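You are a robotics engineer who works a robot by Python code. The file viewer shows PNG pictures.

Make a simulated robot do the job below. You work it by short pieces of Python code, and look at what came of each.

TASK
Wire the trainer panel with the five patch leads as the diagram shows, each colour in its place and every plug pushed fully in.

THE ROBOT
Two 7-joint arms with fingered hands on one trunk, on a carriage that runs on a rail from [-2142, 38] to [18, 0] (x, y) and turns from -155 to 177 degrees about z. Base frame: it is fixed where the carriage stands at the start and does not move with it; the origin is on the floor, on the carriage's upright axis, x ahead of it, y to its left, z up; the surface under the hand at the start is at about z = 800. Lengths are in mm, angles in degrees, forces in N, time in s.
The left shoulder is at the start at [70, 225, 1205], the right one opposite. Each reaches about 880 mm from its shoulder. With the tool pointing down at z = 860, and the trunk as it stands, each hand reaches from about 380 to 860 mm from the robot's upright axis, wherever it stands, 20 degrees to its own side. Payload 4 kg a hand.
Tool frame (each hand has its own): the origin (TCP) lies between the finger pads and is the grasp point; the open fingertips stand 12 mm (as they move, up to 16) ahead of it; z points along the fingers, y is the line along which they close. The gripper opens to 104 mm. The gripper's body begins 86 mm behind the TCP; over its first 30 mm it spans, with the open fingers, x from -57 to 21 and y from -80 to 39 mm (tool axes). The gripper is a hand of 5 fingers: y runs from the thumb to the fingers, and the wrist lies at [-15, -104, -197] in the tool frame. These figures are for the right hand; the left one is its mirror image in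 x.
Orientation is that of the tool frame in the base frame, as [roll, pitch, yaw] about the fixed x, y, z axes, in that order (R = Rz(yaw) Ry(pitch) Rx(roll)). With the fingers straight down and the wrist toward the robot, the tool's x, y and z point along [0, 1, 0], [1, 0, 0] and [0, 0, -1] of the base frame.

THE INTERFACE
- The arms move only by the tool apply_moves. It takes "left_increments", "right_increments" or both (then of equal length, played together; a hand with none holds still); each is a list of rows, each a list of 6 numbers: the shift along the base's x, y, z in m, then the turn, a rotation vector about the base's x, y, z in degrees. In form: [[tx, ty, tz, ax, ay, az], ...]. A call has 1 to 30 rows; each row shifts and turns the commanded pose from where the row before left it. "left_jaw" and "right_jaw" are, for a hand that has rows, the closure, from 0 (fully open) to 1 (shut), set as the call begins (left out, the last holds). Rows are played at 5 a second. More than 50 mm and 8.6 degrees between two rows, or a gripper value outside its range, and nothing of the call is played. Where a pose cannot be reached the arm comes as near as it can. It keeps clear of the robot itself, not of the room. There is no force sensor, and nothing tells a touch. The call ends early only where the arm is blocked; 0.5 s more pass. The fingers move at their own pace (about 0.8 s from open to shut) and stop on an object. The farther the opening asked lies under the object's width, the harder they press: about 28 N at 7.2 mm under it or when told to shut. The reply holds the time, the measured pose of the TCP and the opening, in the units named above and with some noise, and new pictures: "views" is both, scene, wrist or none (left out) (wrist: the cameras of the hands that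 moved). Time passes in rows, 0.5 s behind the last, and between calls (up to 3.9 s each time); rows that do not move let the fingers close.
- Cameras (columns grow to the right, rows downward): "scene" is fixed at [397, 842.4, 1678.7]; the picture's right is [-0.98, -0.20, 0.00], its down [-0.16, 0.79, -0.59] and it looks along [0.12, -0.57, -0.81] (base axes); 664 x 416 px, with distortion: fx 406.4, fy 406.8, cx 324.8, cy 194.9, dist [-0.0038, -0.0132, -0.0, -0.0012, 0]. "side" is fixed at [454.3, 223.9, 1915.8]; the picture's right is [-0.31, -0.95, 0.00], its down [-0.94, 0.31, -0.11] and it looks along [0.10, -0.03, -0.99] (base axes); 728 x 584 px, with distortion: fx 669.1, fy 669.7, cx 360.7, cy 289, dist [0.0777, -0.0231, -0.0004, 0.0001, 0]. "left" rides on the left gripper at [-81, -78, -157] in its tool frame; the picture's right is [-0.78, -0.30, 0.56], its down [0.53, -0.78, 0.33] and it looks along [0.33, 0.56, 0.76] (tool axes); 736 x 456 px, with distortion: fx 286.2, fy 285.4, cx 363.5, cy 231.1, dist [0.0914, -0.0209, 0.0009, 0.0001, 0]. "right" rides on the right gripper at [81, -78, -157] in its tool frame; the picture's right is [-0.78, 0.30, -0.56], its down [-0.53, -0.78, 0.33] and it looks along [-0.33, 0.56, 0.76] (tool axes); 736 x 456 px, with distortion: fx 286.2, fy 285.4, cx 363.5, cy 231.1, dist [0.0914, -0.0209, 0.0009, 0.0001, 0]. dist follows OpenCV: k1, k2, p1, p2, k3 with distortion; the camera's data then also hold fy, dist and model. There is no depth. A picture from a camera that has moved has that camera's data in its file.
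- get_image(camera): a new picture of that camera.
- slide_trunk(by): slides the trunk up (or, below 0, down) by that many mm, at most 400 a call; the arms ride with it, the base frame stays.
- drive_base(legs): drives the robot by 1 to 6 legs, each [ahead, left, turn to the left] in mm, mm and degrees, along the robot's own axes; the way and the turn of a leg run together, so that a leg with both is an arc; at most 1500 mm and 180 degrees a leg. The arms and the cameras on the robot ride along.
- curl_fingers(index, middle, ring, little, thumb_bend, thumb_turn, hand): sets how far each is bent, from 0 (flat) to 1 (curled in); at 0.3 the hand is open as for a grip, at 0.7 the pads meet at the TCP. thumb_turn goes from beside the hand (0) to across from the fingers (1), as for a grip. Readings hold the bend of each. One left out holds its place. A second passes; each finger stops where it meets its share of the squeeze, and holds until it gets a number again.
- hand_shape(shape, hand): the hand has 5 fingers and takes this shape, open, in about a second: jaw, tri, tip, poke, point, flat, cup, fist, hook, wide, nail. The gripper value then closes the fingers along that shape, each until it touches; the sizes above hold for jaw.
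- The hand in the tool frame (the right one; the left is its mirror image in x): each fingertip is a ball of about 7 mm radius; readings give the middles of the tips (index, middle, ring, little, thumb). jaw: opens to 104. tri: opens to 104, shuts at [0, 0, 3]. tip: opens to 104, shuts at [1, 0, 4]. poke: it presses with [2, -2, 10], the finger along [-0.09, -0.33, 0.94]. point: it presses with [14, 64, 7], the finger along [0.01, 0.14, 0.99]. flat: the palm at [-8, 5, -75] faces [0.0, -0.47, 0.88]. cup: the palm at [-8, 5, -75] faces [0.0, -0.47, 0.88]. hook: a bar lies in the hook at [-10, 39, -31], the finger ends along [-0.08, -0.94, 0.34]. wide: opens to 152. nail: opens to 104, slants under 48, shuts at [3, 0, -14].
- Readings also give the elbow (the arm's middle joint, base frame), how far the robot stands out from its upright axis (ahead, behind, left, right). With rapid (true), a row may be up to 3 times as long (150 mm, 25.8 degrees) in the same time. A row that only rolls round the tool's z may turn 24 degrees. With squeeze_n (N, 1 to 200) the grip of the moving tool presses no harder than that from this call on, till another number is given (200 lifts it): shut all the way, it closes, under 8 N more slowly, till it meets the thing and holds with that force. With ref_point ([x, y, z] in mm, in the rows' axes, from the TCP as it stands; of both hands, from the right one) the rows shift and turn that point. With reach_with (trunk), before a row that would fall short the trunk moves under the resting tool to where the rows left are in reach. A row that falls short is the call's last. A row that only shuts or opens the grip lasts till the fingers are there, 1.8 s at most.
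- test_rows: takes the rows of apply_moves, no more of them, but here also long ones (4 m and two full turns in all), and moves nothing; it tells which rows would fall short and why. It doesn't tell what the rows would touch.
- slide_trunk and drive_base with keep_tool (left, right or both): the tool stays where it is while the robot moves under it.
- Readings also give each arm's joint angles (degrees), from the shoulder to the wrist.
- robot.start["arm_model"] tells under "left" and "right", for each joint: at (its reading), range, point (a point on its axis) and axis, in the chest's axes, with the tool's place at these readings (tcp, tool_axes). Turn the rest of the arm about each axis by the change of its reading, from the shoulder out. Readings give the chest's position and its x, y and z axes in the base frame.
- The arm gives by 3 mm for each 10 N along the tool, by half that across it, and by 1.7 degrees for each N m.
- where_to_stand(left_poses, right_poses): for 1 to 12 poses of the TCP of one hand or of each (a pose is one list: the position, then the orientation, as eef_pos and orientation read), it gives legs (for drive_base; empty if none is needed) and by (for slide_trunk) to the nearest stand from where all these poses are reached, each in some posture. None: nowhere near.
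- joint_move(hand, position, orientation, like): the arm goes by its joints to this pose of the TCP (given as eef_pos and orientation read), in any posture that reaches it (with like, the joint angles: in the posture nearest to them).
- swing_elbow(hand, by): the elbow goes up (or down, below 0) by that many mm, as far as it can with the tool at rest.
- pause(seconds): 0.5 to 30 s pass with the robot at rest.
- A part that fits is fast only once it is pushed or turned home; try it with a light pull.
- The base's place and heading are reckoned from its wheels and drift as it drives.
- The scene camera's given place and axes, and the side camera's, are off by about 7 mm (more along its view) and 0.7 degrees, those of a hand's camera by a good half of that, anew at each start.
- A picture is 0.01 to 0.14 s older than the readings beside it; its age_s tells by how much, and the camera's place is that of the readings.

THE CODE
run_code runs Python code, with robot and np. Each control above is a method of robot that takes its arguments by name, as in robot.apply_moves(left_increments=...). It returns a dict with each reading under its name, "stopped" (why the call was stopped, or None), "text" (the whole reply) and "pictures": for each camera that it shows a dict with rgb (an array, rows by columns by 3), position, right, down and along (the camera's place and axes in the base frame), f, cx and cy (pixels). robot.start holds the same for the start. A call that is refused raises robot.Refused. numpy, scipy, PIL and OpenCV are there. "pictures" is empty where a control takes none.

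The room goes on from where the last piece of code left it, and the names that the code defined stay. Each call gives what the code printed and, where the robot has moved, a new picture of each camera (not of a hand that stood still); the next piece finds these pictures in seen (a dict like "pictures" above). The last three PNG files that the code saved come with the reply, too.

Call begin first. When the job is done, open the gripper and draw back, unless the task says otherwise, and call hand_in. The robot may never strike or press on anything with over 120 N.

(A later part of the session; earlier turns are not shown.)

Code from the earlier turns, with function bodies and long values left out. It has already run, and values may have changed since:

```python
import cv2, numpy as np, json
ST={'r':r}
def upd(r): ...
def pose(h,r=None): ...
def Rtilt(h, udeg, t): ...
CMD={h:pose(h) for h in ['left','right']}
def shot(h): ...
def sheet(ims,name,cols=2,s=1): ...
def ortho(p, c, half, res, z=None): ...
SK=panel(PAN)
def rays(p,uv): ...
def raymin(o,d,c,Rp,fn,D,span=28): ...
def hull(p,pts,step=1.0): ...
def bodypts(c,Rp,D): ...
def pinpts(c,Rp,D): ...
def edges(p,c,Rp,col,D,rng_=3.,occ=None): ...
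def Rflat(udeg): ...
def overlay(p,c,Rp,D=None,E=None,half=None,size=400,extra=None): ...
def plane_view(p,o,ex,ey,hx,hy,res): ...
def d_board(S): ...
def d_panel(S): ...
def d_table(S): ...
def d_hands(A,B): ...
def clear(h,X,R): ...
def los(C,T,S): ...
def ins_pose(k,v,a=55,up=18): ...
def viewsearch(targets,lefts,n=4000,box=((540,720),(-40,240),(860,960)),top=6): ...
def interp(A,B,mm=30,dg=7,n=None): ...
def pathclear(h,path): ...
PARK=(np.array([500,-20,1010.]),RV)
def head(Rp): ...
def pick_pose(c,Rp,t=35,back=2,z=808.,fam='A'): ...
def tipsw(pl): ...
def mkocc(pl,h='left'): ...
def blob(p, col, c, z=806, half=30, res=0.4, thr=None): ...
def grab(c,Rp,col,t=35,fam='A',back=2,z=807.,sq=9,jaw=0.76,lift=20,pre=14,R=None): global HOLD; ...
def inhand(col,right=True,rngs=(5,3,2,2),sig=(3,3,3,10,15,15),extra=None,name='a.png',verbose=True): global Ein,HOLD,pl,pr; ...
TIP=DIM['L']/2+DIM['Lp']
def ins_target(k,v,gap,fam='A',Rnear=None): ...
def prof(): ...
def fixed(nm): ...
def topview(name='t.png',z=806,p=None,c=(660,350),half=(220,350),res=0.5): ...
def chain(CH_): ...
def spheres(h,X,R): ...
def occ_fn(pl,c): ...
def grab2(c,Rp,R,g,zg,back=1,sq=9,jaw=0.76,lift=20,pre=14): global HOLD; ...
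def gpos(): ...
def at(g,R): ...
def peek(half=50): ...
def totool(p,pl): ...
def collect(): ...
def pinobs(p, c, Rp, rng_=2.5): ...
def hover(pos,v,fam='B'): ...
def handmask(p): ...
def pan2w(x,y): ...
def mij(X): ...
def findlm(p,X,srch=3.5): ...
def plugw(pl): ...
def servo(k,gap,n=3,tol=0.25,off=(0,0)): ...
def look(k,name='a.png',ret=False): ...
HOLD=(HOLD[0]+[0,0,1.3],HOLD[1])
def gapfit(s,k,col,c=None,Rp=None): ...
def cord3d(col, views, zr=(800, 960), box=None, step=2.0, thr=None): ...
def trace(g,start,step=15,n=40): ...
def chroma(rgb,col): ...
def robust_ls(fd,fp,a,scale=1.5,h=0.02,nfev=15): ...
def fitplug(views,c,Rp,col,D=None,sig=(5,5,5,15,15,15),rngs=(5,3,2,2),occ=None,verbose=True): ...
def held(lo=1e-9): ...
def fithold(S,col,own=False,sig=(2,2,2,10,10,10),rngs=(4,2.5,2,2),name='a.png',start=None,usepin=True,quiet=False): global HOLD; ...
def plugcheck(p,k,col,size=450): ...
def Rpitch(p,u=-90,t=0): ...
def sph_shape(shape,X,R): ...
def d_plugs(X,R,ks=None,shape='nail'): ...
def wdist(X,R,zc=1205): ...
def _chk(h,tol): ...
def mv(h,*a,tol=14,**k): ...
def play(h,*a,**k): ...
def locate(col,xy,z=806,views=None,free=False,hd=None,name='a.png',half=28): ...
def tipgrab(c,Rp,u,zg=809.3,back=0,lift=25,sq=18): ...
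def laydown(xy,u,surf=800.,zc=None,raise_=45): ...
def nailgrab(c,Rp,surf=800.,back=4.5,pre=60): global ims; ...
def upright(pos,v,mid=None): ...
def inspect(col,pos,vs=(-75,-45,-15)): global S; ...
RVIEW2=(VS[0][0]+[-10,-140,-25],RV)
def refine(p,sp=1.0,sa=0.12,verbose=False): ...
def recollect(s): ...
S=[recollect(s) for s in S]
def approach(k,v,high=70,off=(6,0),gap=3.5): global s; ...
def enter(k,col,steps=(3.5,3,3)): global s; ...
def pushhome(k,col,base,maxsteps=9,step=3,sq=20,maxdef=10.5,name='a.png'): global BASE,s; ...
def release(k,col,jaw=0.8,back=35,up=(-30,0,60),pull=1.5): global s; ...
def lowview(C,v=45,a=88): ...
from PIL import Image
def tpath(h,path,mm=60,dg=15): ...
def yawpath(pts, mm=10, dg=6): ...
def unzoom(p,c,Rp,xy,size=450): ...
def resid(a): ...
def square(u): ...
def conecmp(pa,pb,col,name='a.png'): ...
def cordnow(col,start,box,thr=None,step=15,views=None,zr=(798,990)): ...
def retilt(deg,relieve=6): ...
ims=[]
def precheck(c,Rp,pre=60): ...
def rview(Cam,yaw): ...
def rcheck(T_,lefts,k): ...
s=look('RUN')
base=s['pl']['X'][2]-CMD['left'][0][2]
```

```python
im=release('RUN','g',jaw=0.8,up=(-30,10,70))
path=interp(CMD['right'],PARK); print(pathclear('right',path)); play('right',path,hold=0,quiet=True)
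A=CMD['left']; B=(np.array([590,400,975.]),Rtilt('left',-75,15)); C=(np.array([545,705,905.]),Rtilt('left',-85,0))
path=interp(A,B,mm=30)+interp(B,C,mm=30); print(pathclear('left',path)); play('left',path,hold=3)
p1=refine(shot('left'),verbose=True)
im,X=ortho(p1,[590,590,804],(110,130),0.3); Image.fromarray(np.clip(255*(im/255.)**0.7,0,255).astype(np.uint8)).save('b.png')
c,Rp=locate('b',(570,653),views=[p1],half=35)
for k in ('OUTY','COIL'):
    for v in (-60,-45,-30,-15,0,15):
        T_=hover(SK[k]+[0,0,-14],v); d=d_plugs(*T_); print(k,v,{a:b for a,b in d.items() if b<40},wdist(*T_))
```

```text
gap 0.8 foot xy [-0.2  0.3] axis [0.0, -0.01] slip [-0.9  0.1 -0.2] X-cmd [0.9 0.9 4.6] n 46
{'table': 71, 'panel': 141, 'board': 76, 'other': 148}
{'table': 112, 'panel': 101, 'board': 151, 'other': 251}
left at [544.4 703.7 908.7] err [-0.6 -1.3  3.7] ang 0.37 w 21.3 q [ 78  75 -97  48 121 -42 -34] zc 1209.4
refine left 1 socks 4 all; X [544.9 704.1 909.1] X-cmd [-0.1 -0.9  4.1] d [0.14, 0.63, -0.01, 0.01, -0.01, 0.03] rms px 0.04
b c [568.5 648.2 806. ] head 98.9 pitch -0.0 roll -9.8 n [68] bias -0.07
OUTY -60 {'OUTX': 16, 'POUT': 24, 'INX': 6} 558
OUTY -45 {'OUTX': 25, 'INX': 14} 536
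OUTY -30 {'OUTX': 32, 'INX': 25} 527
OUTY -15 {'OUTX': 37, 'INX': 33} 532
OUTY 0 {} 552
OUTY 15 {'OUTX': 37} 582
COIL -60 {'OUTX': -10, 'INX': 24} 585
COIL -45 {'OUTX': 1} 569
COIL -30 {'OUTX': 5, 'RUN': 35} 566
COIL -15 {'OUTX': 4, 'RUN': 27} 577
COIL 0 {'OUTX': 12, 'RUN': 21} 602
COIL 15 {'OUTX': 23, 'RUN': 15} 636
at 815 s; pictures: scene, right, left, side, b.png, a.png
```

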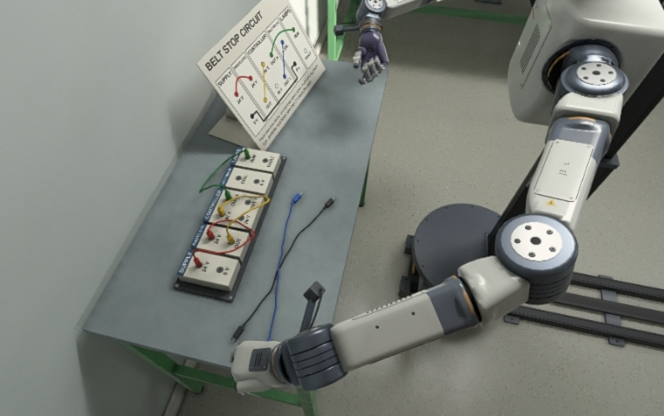

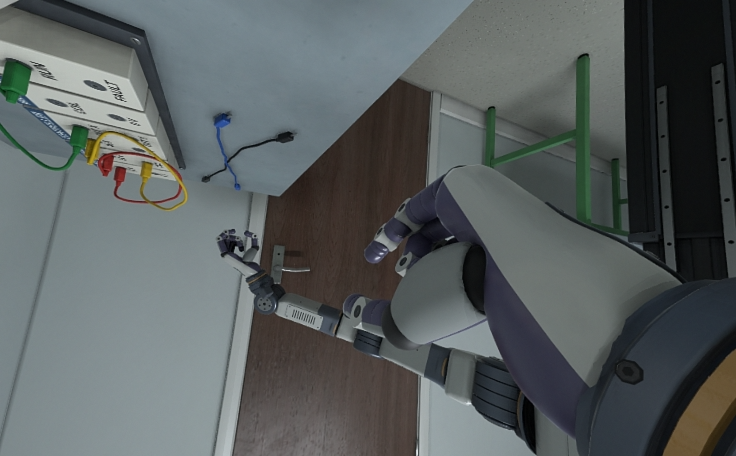

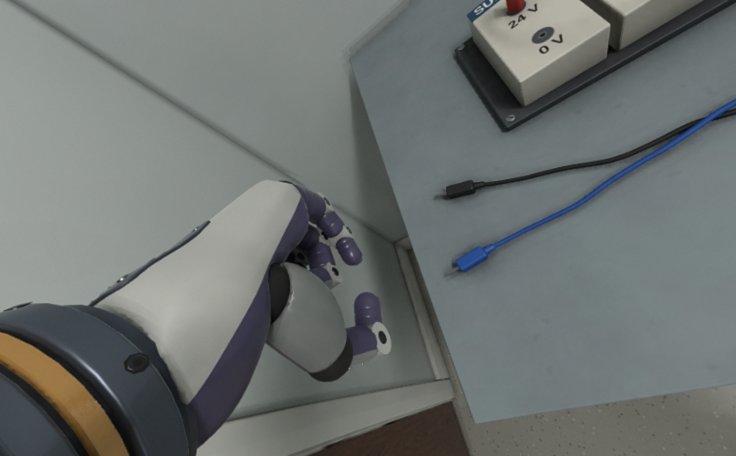

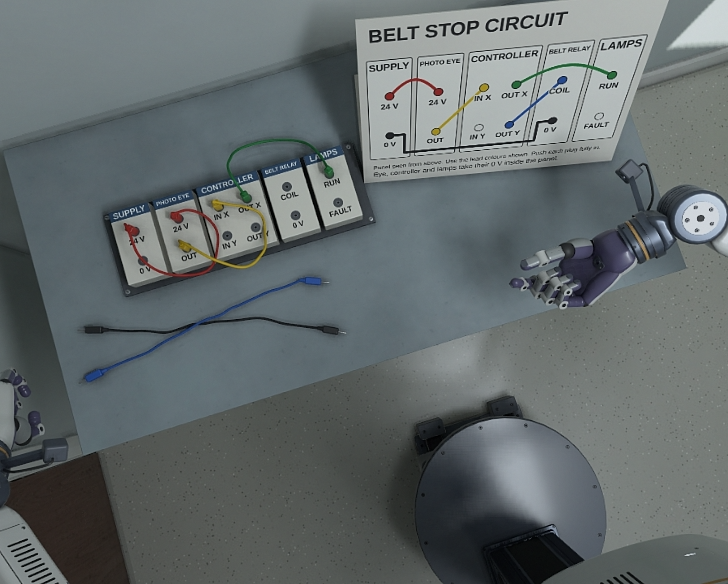

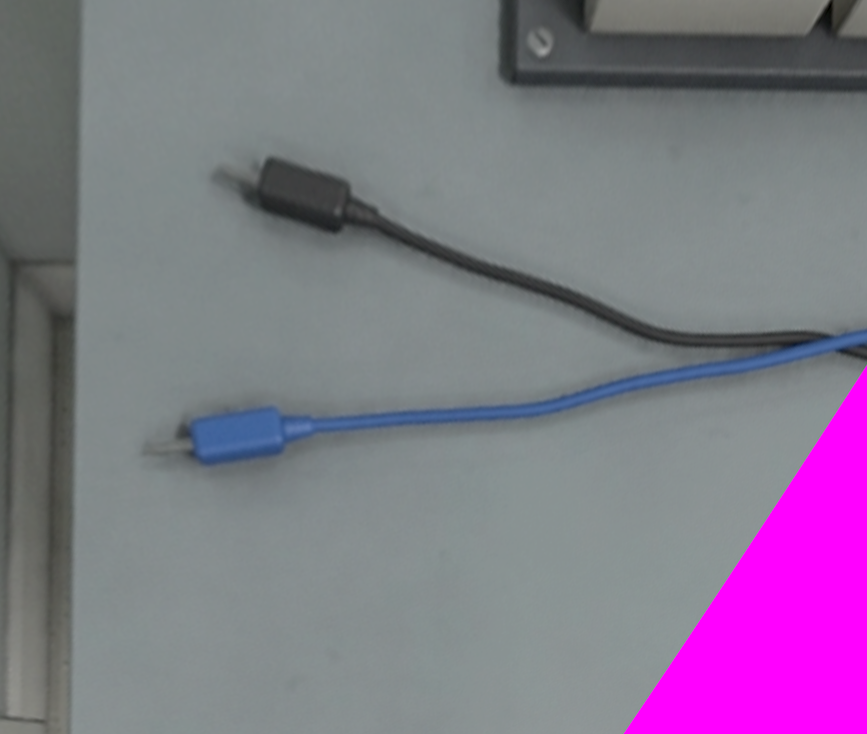

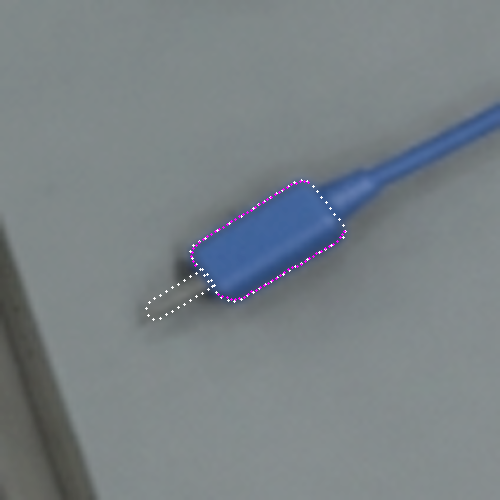

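```python
print(ST['r']['left_elbow']); r=upd(robot.swing_elbow(hand='left',by=-120)); print(r['left_elbow'],np.round(r['left_joint angles']),pose('left')[0])
if precheck(c,Rp):
    nailgrab(c,Rp,surf=800.); sheet(ims,'a.png',1,5)
```

```text
[174.4, 546.6, 1185.2]
[190.2, 509.8, 1071.2] [ 35.  57.   3.  48.  62. -67. -34.] [546.6 706.  908.1]
{'table': 1, 'panel': 75, 'board': 386, 'other': 453} every row is in reach
left fingertips at the last pose, as now bent (base frame): [[587.0, 652.0, 811.0], [568.0, 631.0, 842.0], [565.0, 635.0, 859.0], [563.0, 636.0, 872.0], [552.0, 646.0, 813.0]]
{'table': 58, 'panel': 95, 'board': 395, 'other': 453} {'table': 1, 'panel': 75, 'board': 386, 'other': 456}
left at [567.6 662.3 861.8] err [0.2 1.6 3.4] ang 0.6 w 22.9 q [ 20  50 -14  76  -2 -59   5] zc 1210.0
pose error [1.2 0.4 2.7] socks 0
down   22.9 [-3.4, 19.0, -14.7] [-2.1, -19.9, -15.1]
  z short by 0.4
closed 6.6 [-4.0, 10.4, -13.4] [-2.9, -13.0, -15.6]
lifted 6.5 [-4.0, 10.4, -13.4] [-1.9, -13.0, -15.2]
held 23.6
6.5 [[-4.0, 10.4, -13.4], [-1.9, -13.0, -15.2]]
at 828 s; pictures: scene, left, side, a.png
```

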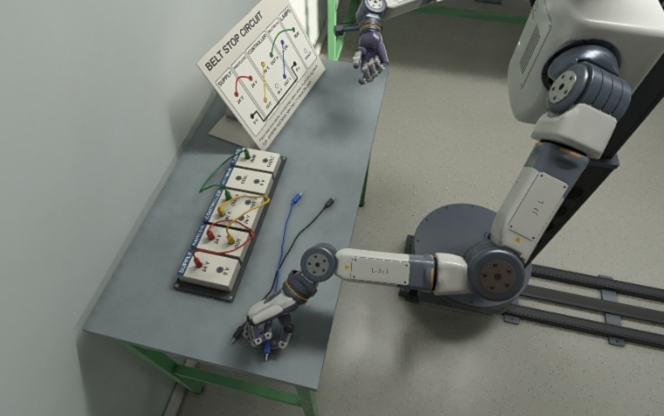

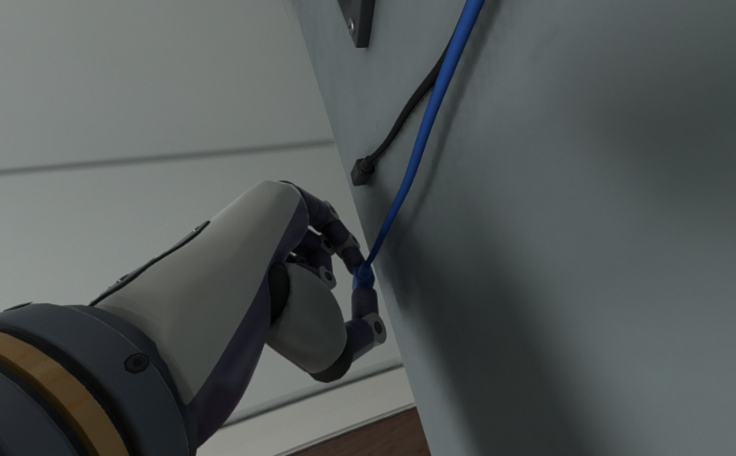

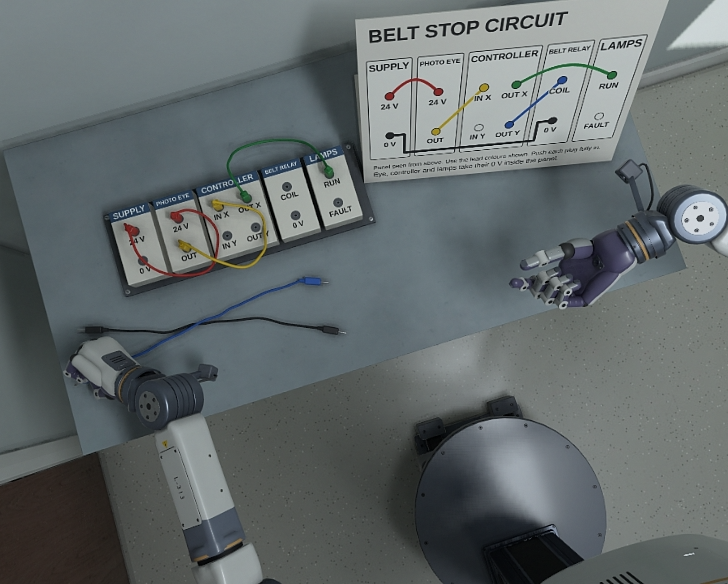

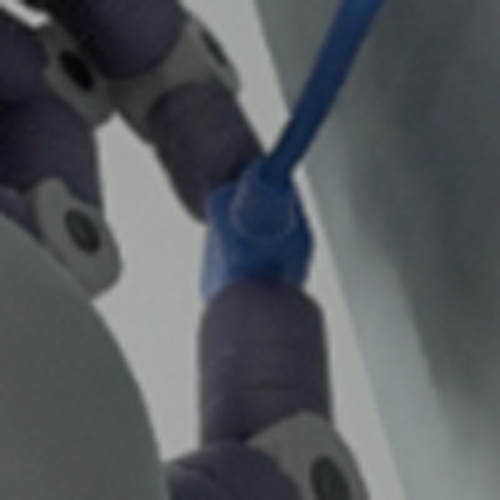

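```python
mv('left',d=[0,0,12],mm=8,quiet=True)
upright([655,255,895],-55,mid=[575,490,920])
RV5=rview([640,-90,912],-4)
path=interp(CMD['right'],RV5); print(pathclear('right',path)); play('right',path,hold=3)
inspect('b',[655,255,895],vs=(-85,-55,-25))
```

```text
{'table': 43, 'panel': 72, 'board': 180, 'other': 251}
5.8 [[-3.4, 8.6, -13.1], [-3.4, -13.7, -15.1]]
left at [658.4 253.2 916.6] err [0.1 1.5 2.7] ang 0.0 w 5.7 q [ 21  13   2  99  18 -69  49] zc 1210.5
5.7 [[-3.4, 8.6, -13.1], [-3.4, -13.7, -15.1]]
{'table': 55, 'panel': 130, 'board': 55, 'other': 145}
right at [561.2  85.2 915.1] err [-2.3 -1.5  0.5] ang 0.47 w 25.3 q [ 48  24 -65  75 -57  50 -55] zc 1210.5
hold [-2.  -1.4 -8.1] [0.665, -0.05, 0.745] tip [16.  -2.8 12. ] sd [0.18, 0.26, 0.33] n [29, 47, 43] marks [(13, 2), (20, 2), (28, 3)] pin [(0.1, 4.2), (-0.2, 4.2), (0.05, 4.1)] tips in plug [[-5.1, -9.5, 3.1], [-5.1, 12.2, 3.1]]
at 845 s; pictures: scene, right, left, side, a.png
```

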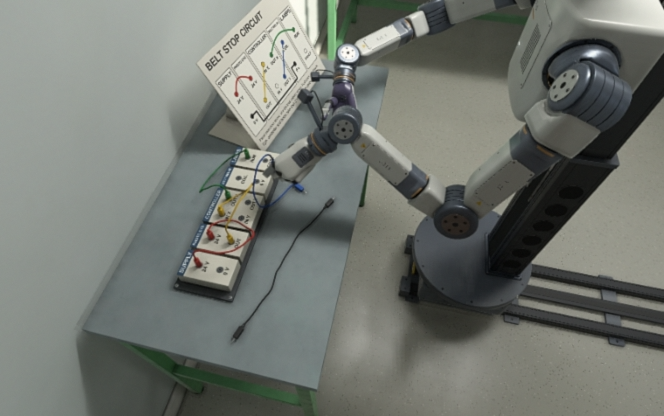

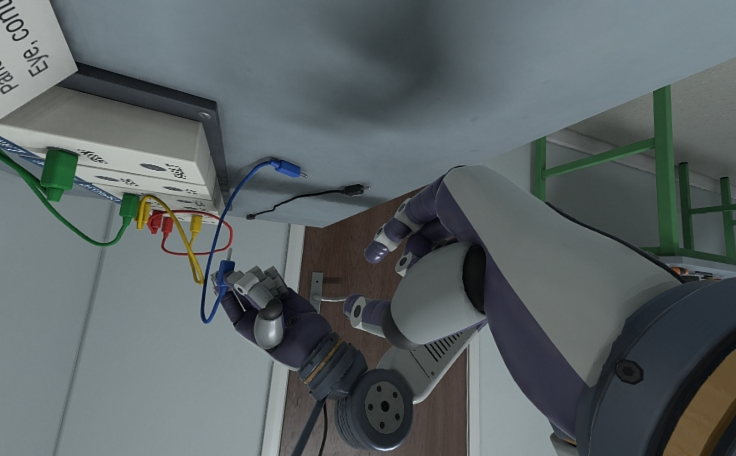

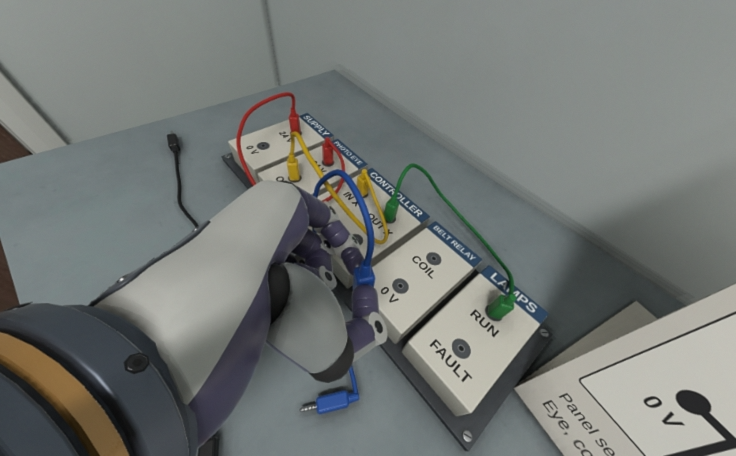

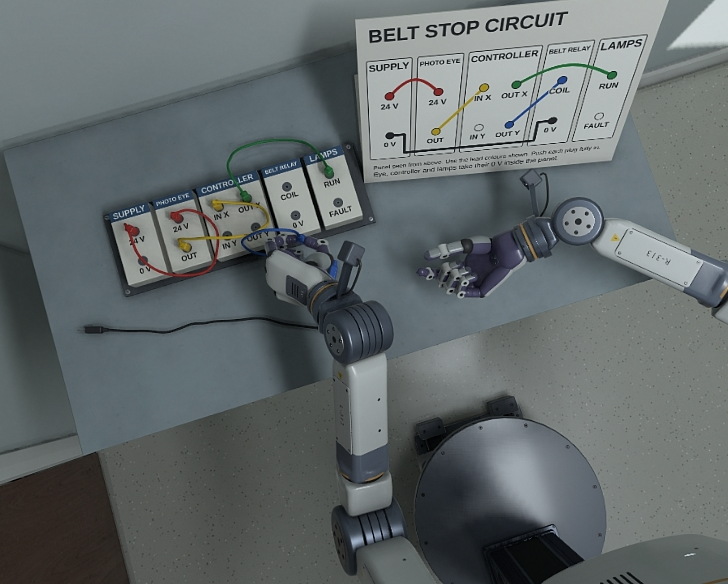

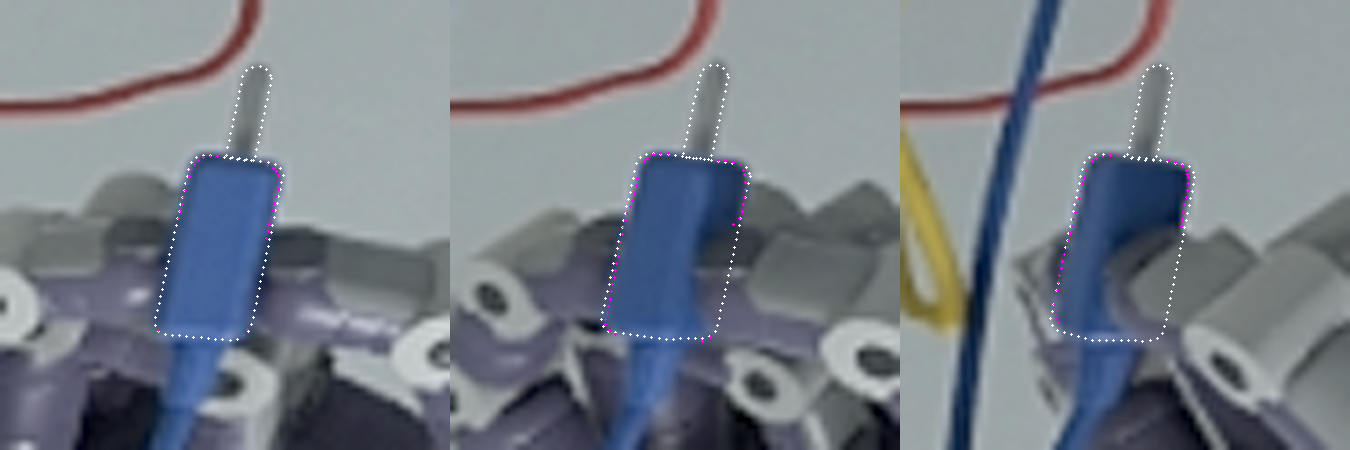

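```python
A=CMD['left']; B=hover([600,290,925],-45); C=hover([590,420,925],-45)
path=interp(A,B,mm=10,dg=5)+interp(B,C,mm=12,dg=5); print(pathclear('left',path))
play('left',path,hold=3); print(held()); s1=collect()
```

```text
{'table': 116, 'panel': 82, 'board': 183, 'other': 139}
left at [594.  419.5 946.4] err [-0.   1.   1.7] ang 0.42 w 5.7 q [  6  40  10 106  34 -60  62] zc 1210.6
21.7
at 850 s; pictures: scene, left, side
```

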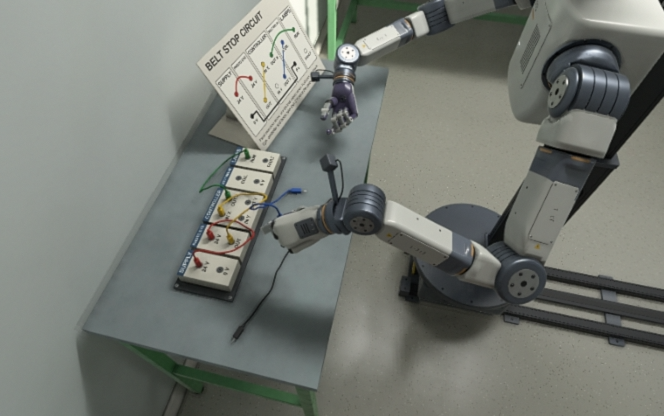

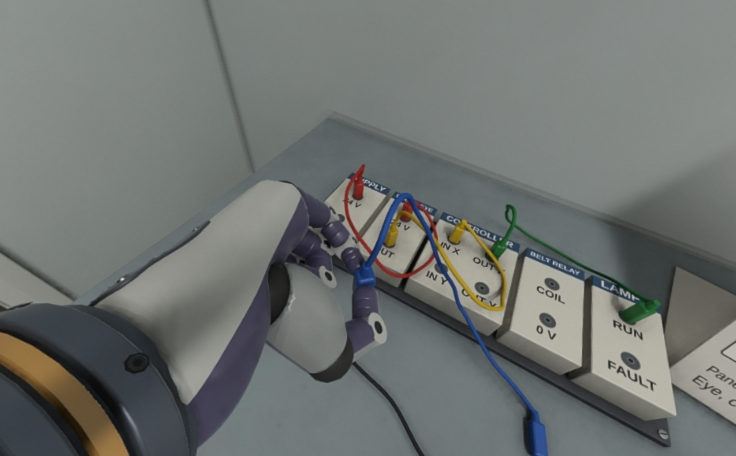

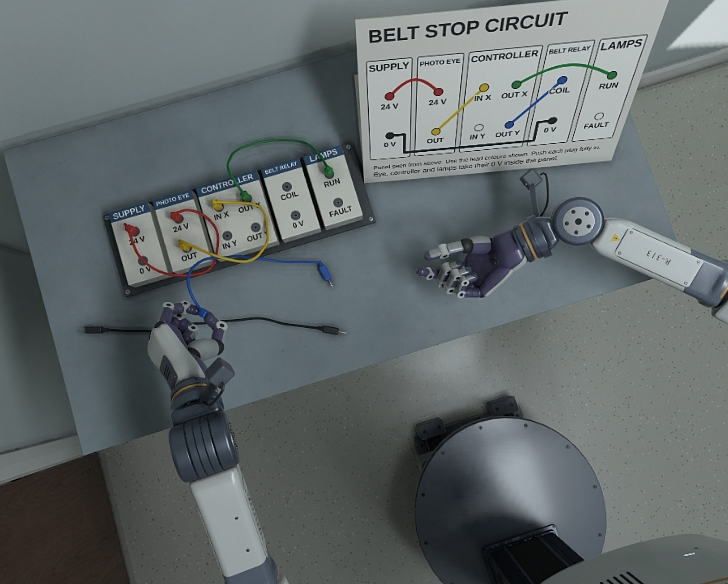

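```python
A=CMD['left']; B=hover([650,410,960],-60); C=hover([722,375,950],-60); D=hover([720,335,915],-45)
path=interp(A,B,mm=12,dg=5)+interp(B,C,mm=12,dg=5); print(pathclear('left',path+interp(C,D)))
play('left',path,hold=2); s1=collect()
RV6=(RVIEW2[0]+[0,10,-5],RVIEW2[1]); play('right',interp(CMD['right'],RV6),hold=0,quiet=True)
play('left',interp(C,D,mm=8,dg=4),hold=3); s2=collect(); print(s2['n'],held())
sheet([s1['pl']['rgb'],s1['pr']['rgb']],'a.png',2)
```

```text
{'table': 133, 'panel': 91, 'board': 217, 'other': 239}
left at [723.6 373.8 971.6] err [-1.9  1.3  1.9] ang 0.24 w 5.7 q [ 37  36  -8  76  47 -57  41] zc 1210.6
left at [724.1 334.6 936.7] err [0.1 1.1 2. ] ang 0.52 w 5.7 q [ 31  28  -9  85  20 -58  67] zc 1210.6
(14, 8) 21.7
at 856 s; pictures: scene, right, left, side, a.png
```

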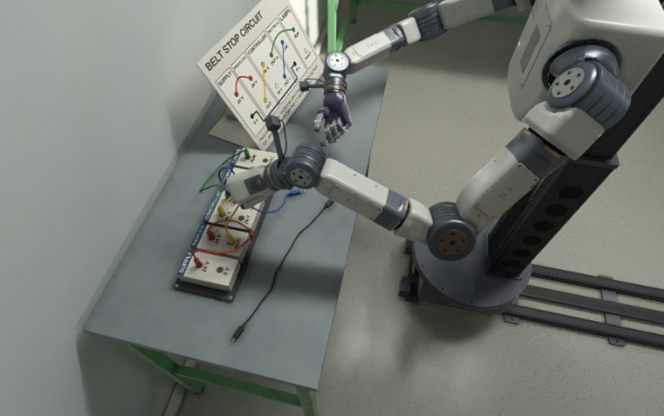

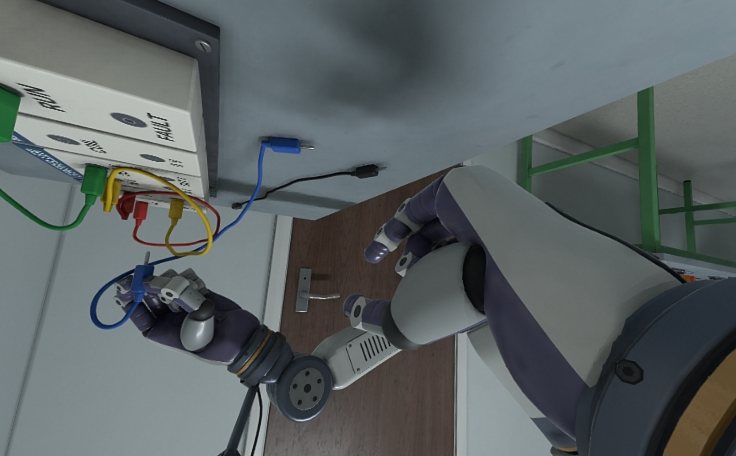

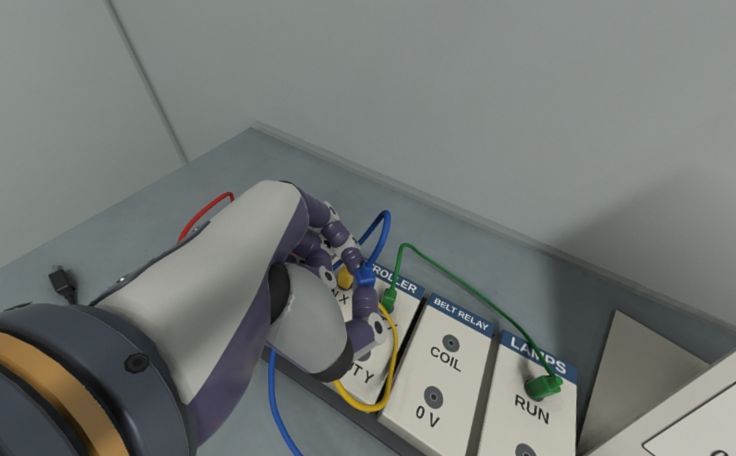

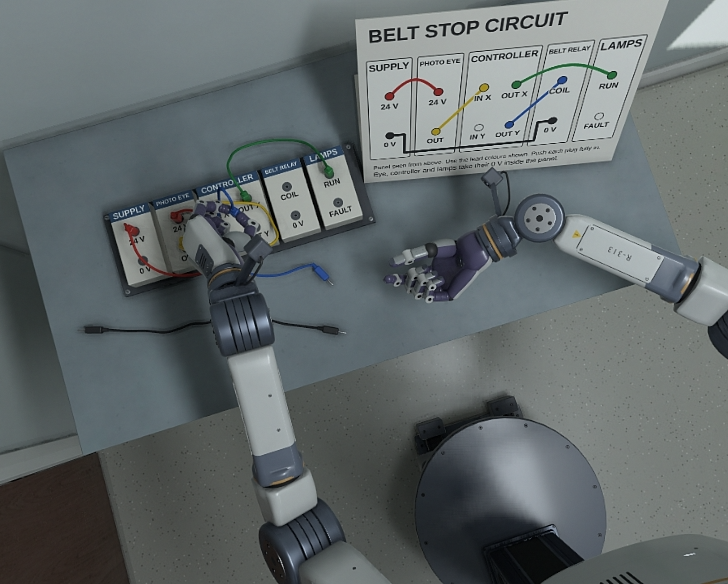

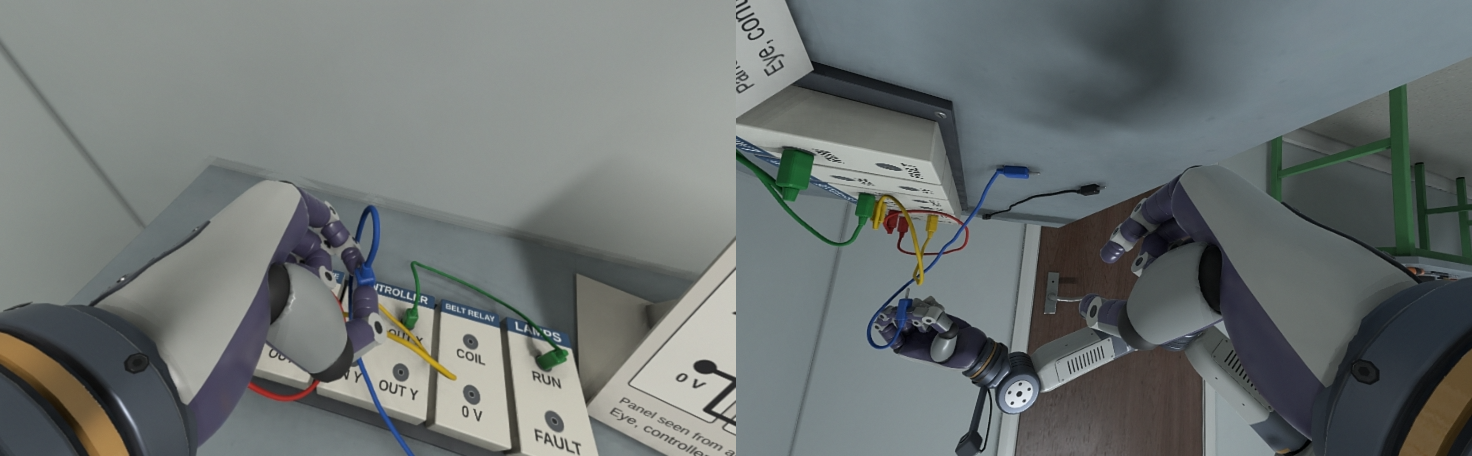

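```python
H0=HOLD
inspect('b',[720,330,905],vs=(-60,-35,-12))
print(H0[0]+H0[1][:,0]*TIP)
```

```text
hold [-1.3 -2.2 -7.5] [0.705, -0.019, 0.708] tip [17.7 -2.7 11.6] sd [0.2, 0.39, 0.25] n [47, 47, 44] marks [(17, 8), (13, 8), (15, 8)] pin [(-0.05, 3.9), (-0.15, 3.9), (0.1, 4.0)] tips in plug [[-5.7, -10.2, 3.1], [-6.9, 11.9, 3.4]]
[16.  -2.8 12. ]
at 861 s; pictures: scene, left, side, a.png
```

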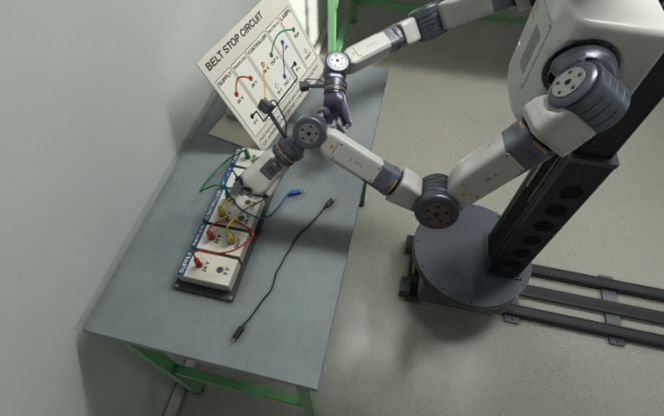

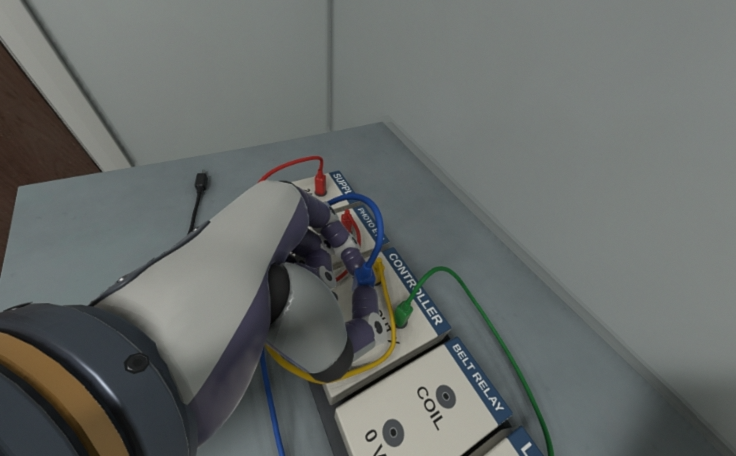

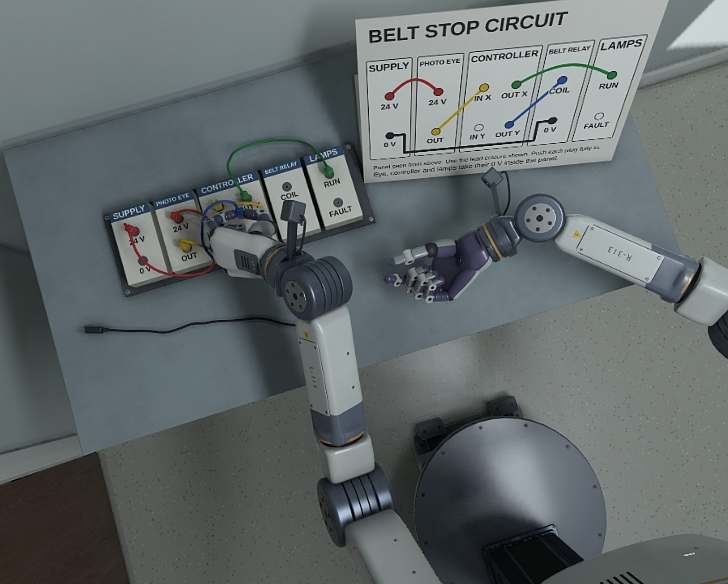

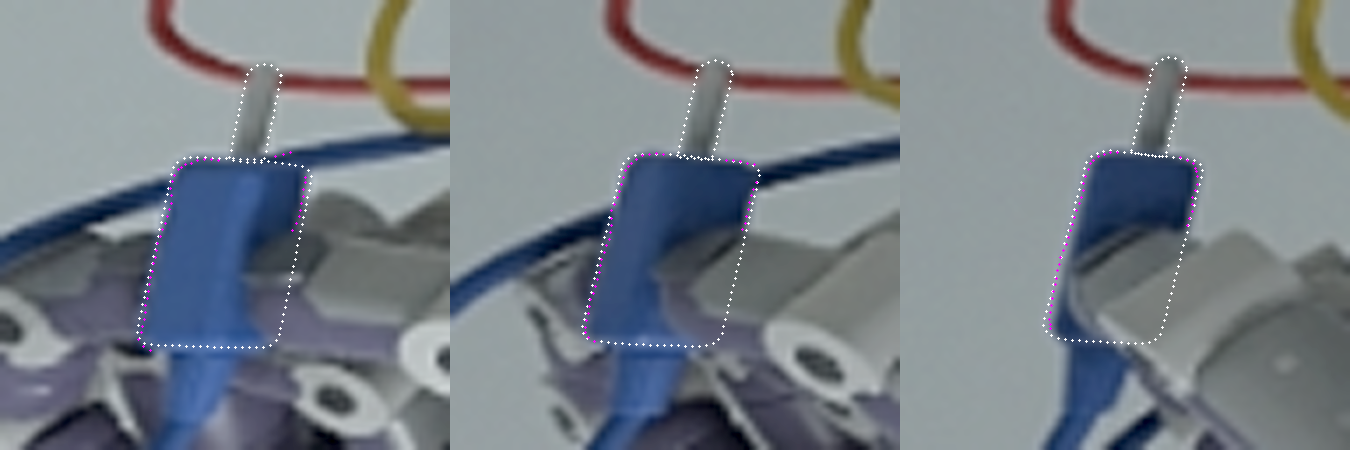

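```python
approach('OUTY',-25,high=50,off=(2,0)); conecmp(S[-1]['pl'],s['pl'],'b',name='b.png'); Image.fromarray(s['pr']['rgb']).save('c.png')
```

```text
{'table': 114, 'panel': 72, 'board': 193, 'other': 99} {'table': 64, 'panel': 22, 'board': 179, 'other': 100} {'P24': 64, 'S24': 129, 'OUTX': 34, 'RUN': 117, 'POUT': 49, 'INX': 27}
left at [720.8 323.7 871.9] err [ 1.3 -0.1  2.4] ang 0.64 w 5.5 q [ 26  17  -8  84  -9 -58  92] el [227 322 922] zc 1210.9
  tip-socket [0.57, 0.68, 9.44] axis [0.001, -0.009] marks 23
  tip-socket [-0.37, 0.45, 3.69] axis [0.001, -0.009] marks 25
  tip-socket [-0.08, -0.79, 2.79] axis [0.001, -0.009] marks 23
  tip-socket [0.71, 0.41, 3.83] axis [0.001, -0.009] marks 23
  model tip [0.71, 0.41, 3.83] right pin off None w 5.5 [[-3.4, 8.1, -13.3], [-3.8, -13.6, -15.7]] (23, 8)
mm per px 0.6674988204806125
at 868 s; pictures: scene, left, side, a.png, b.png, c.png
```

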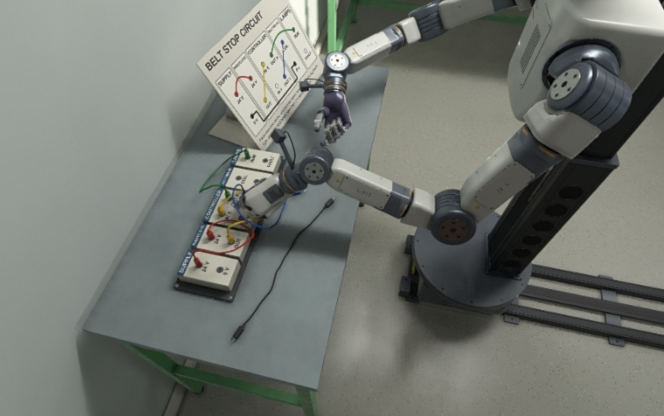

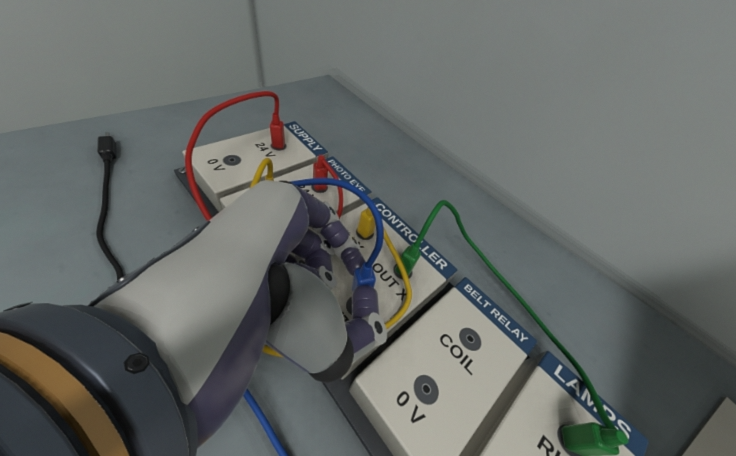

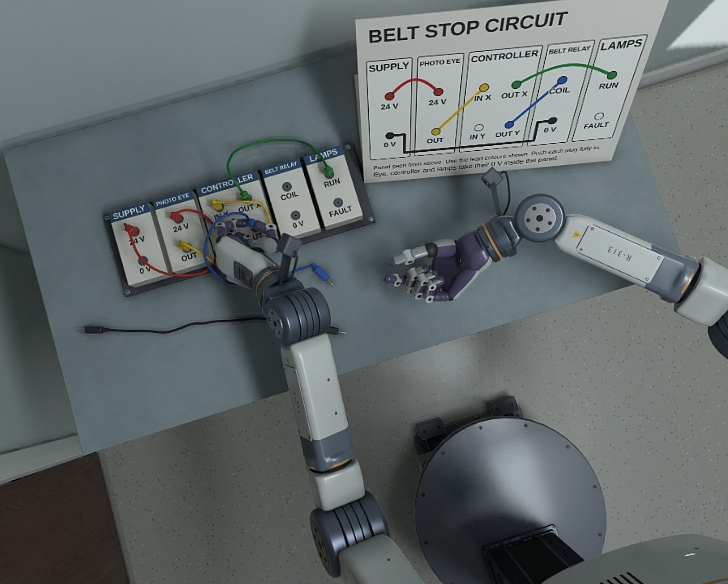

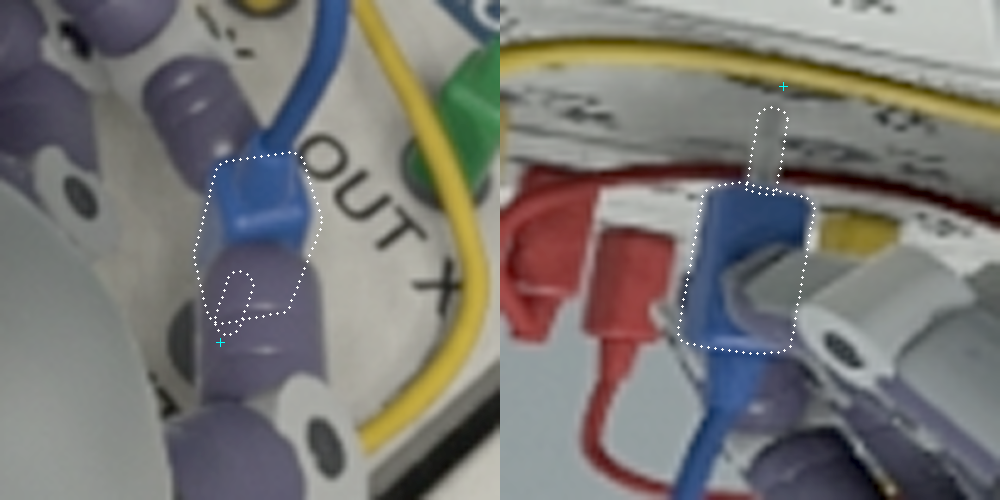

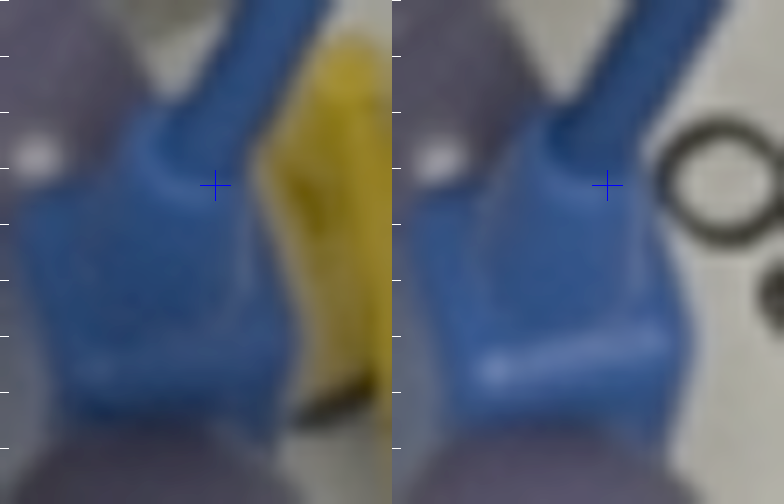

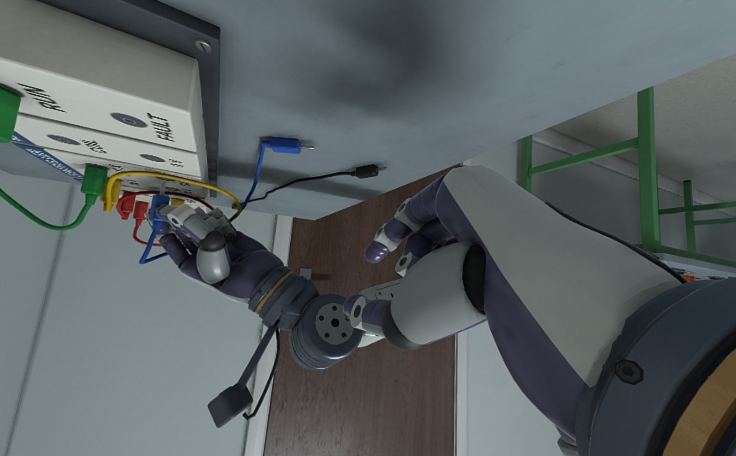

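```python
mv('left',d=[-0.4,-0.25,0],hold=3,quiet=True); s=look('OUTY'); base=s['pl']['X'][2]-CMD['left'][0][2]; print('base',base)
g=enter('OUTY','b')
```

```text
model tip [-0.33, 0.25, 3.61] right pin off None w 5.5 [[-3.4, 8.1, -13.3], [-3.8, -13.6, -15.7]] (25, 8)
base 2.0264655093536703
  model tip [1.18, -0.59, 0.32] right pin off (np.float64(-0.95), [0.99, -0.17, 0.0]) w 5.5 [[-3.4, 8.1, -13.3], [-3.8, -13.6, -15.7]] (23, 8)
    gap 14.2 foot xy [ 1.  -0.2] axis [-0.05, 0.01] slip [ 0.5 -0.  -0.1] X-cmd [1.5 0.4 2.2] n 39
  model tip [0.33, -0.38, -2.35] right pin off (np.float64(0.75), [0.99, -0.16, 0.0]) w 5.5 [[-3.4, 8.1, -13.3], [-3.8, -13.6, -15.7]] (23, 8)
    gap 11.9 foot xy [ 0.  -0.1] axis [0.0, 0.0] slip [-0.3  0.   0.2] X-cmd [0.9 0.3 2.6] n 37
  model tip [-0.55, 0.52, -4.08] right pin off (np.float64(-1.1), [0.99, -0.16, 0.0]) w 5.7 [[-4.9, 8.2, -13.0], [-3.8, -13.6, -15.7]] (24, 8)
    gap 10.3 foot xy [-0.2  0.7] axis [0.04, -0.01] slip [-0.1  0.   0.4] X-cmd [0.2 0.9 3.8] n 45
at 873 s; pictures: scene, left, side, a.png
```

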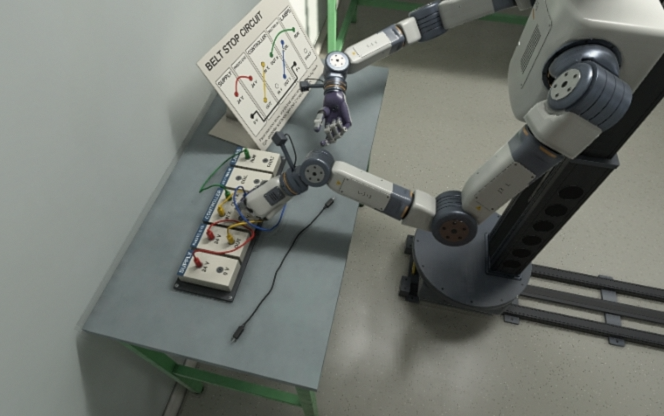

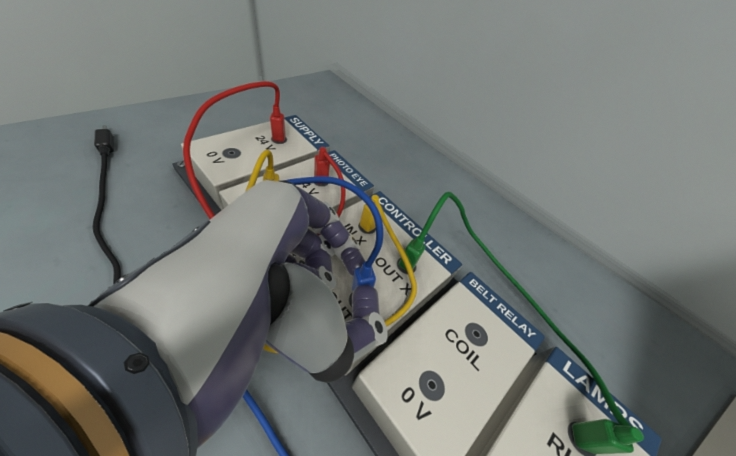

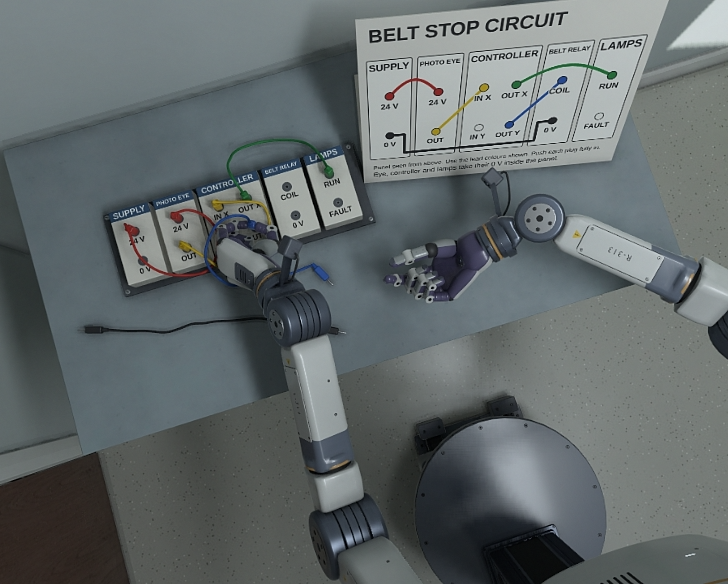

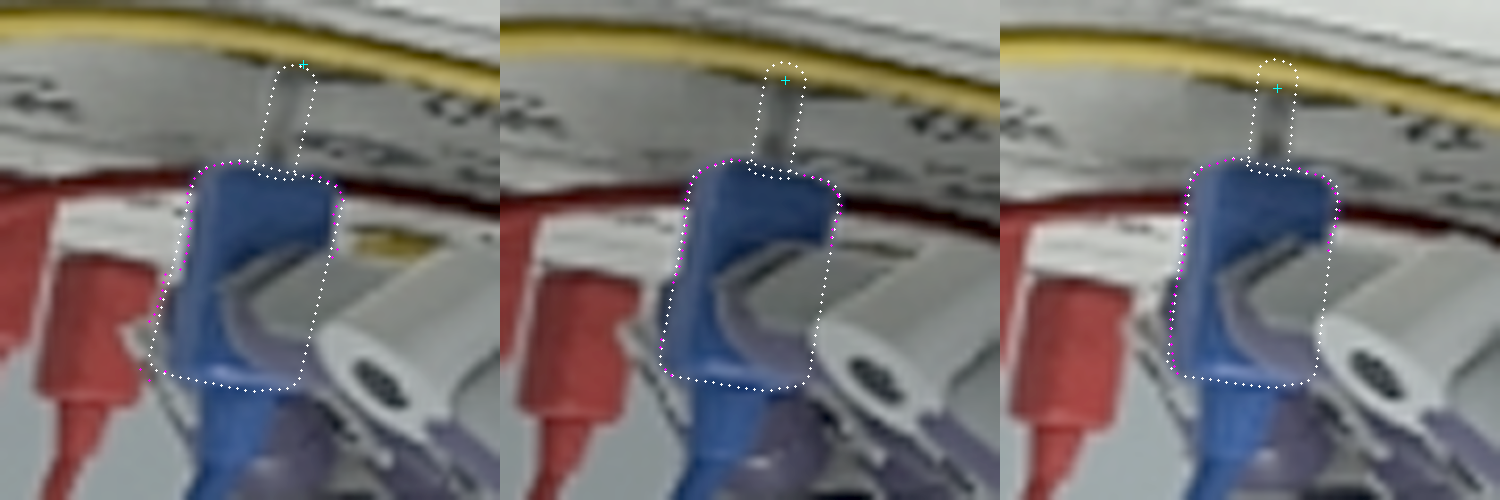

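```python
g=pushhome('OUTY','b',base=2.1)
```

```text
gap 8.0 foot xy [-0.3  0.5] axis [0.04, -0.01] slip [-0.1  0.   0.5] X-cmd [0.1 0.8 4.4] n 46
    gap 7.2 foot xy [-0.2  0.6] axis [0.03, -0.0] slip [-0.   0.   0.4] X-cmd [0.3 0.8 6.7] n 44
    gap 5.6 foot xy [-0.1  0.3] axis [0.03, -0.0] slip [0.2 0.  0.9] X-cmd [0.2 0.6 7.7] n 44
    gap 5.1 foot xy [0.  0.3] axis [0.01, 0.0] slip [0.2 0.  1.2] X-cmd [0.5 0.5 9.9] n 39
    gap 0.2 foot xy [-0.3  0.1] axis [-0.0, -0.02] slip [ 0.1 -0.  -2.3] X-cmd [ 0.5  0.6 11.5] n 41
    gap 1.5 foot xy [-0.1 -0.2] axis [0.03, -0.04] slip [-0.2  0.   2.6] X-cmd [0.5 0.4 9.8] n 43
tips [[-4.4, 8.1, -13.1], [7.9, -2.4, -59.8], [24.5, -3.6, -64.8], [36.8, -5.3, -70.4], [-4.1, -12.7, -14.4]] 20.8
at 880 s; pictures: scene, left, side, a.png
```

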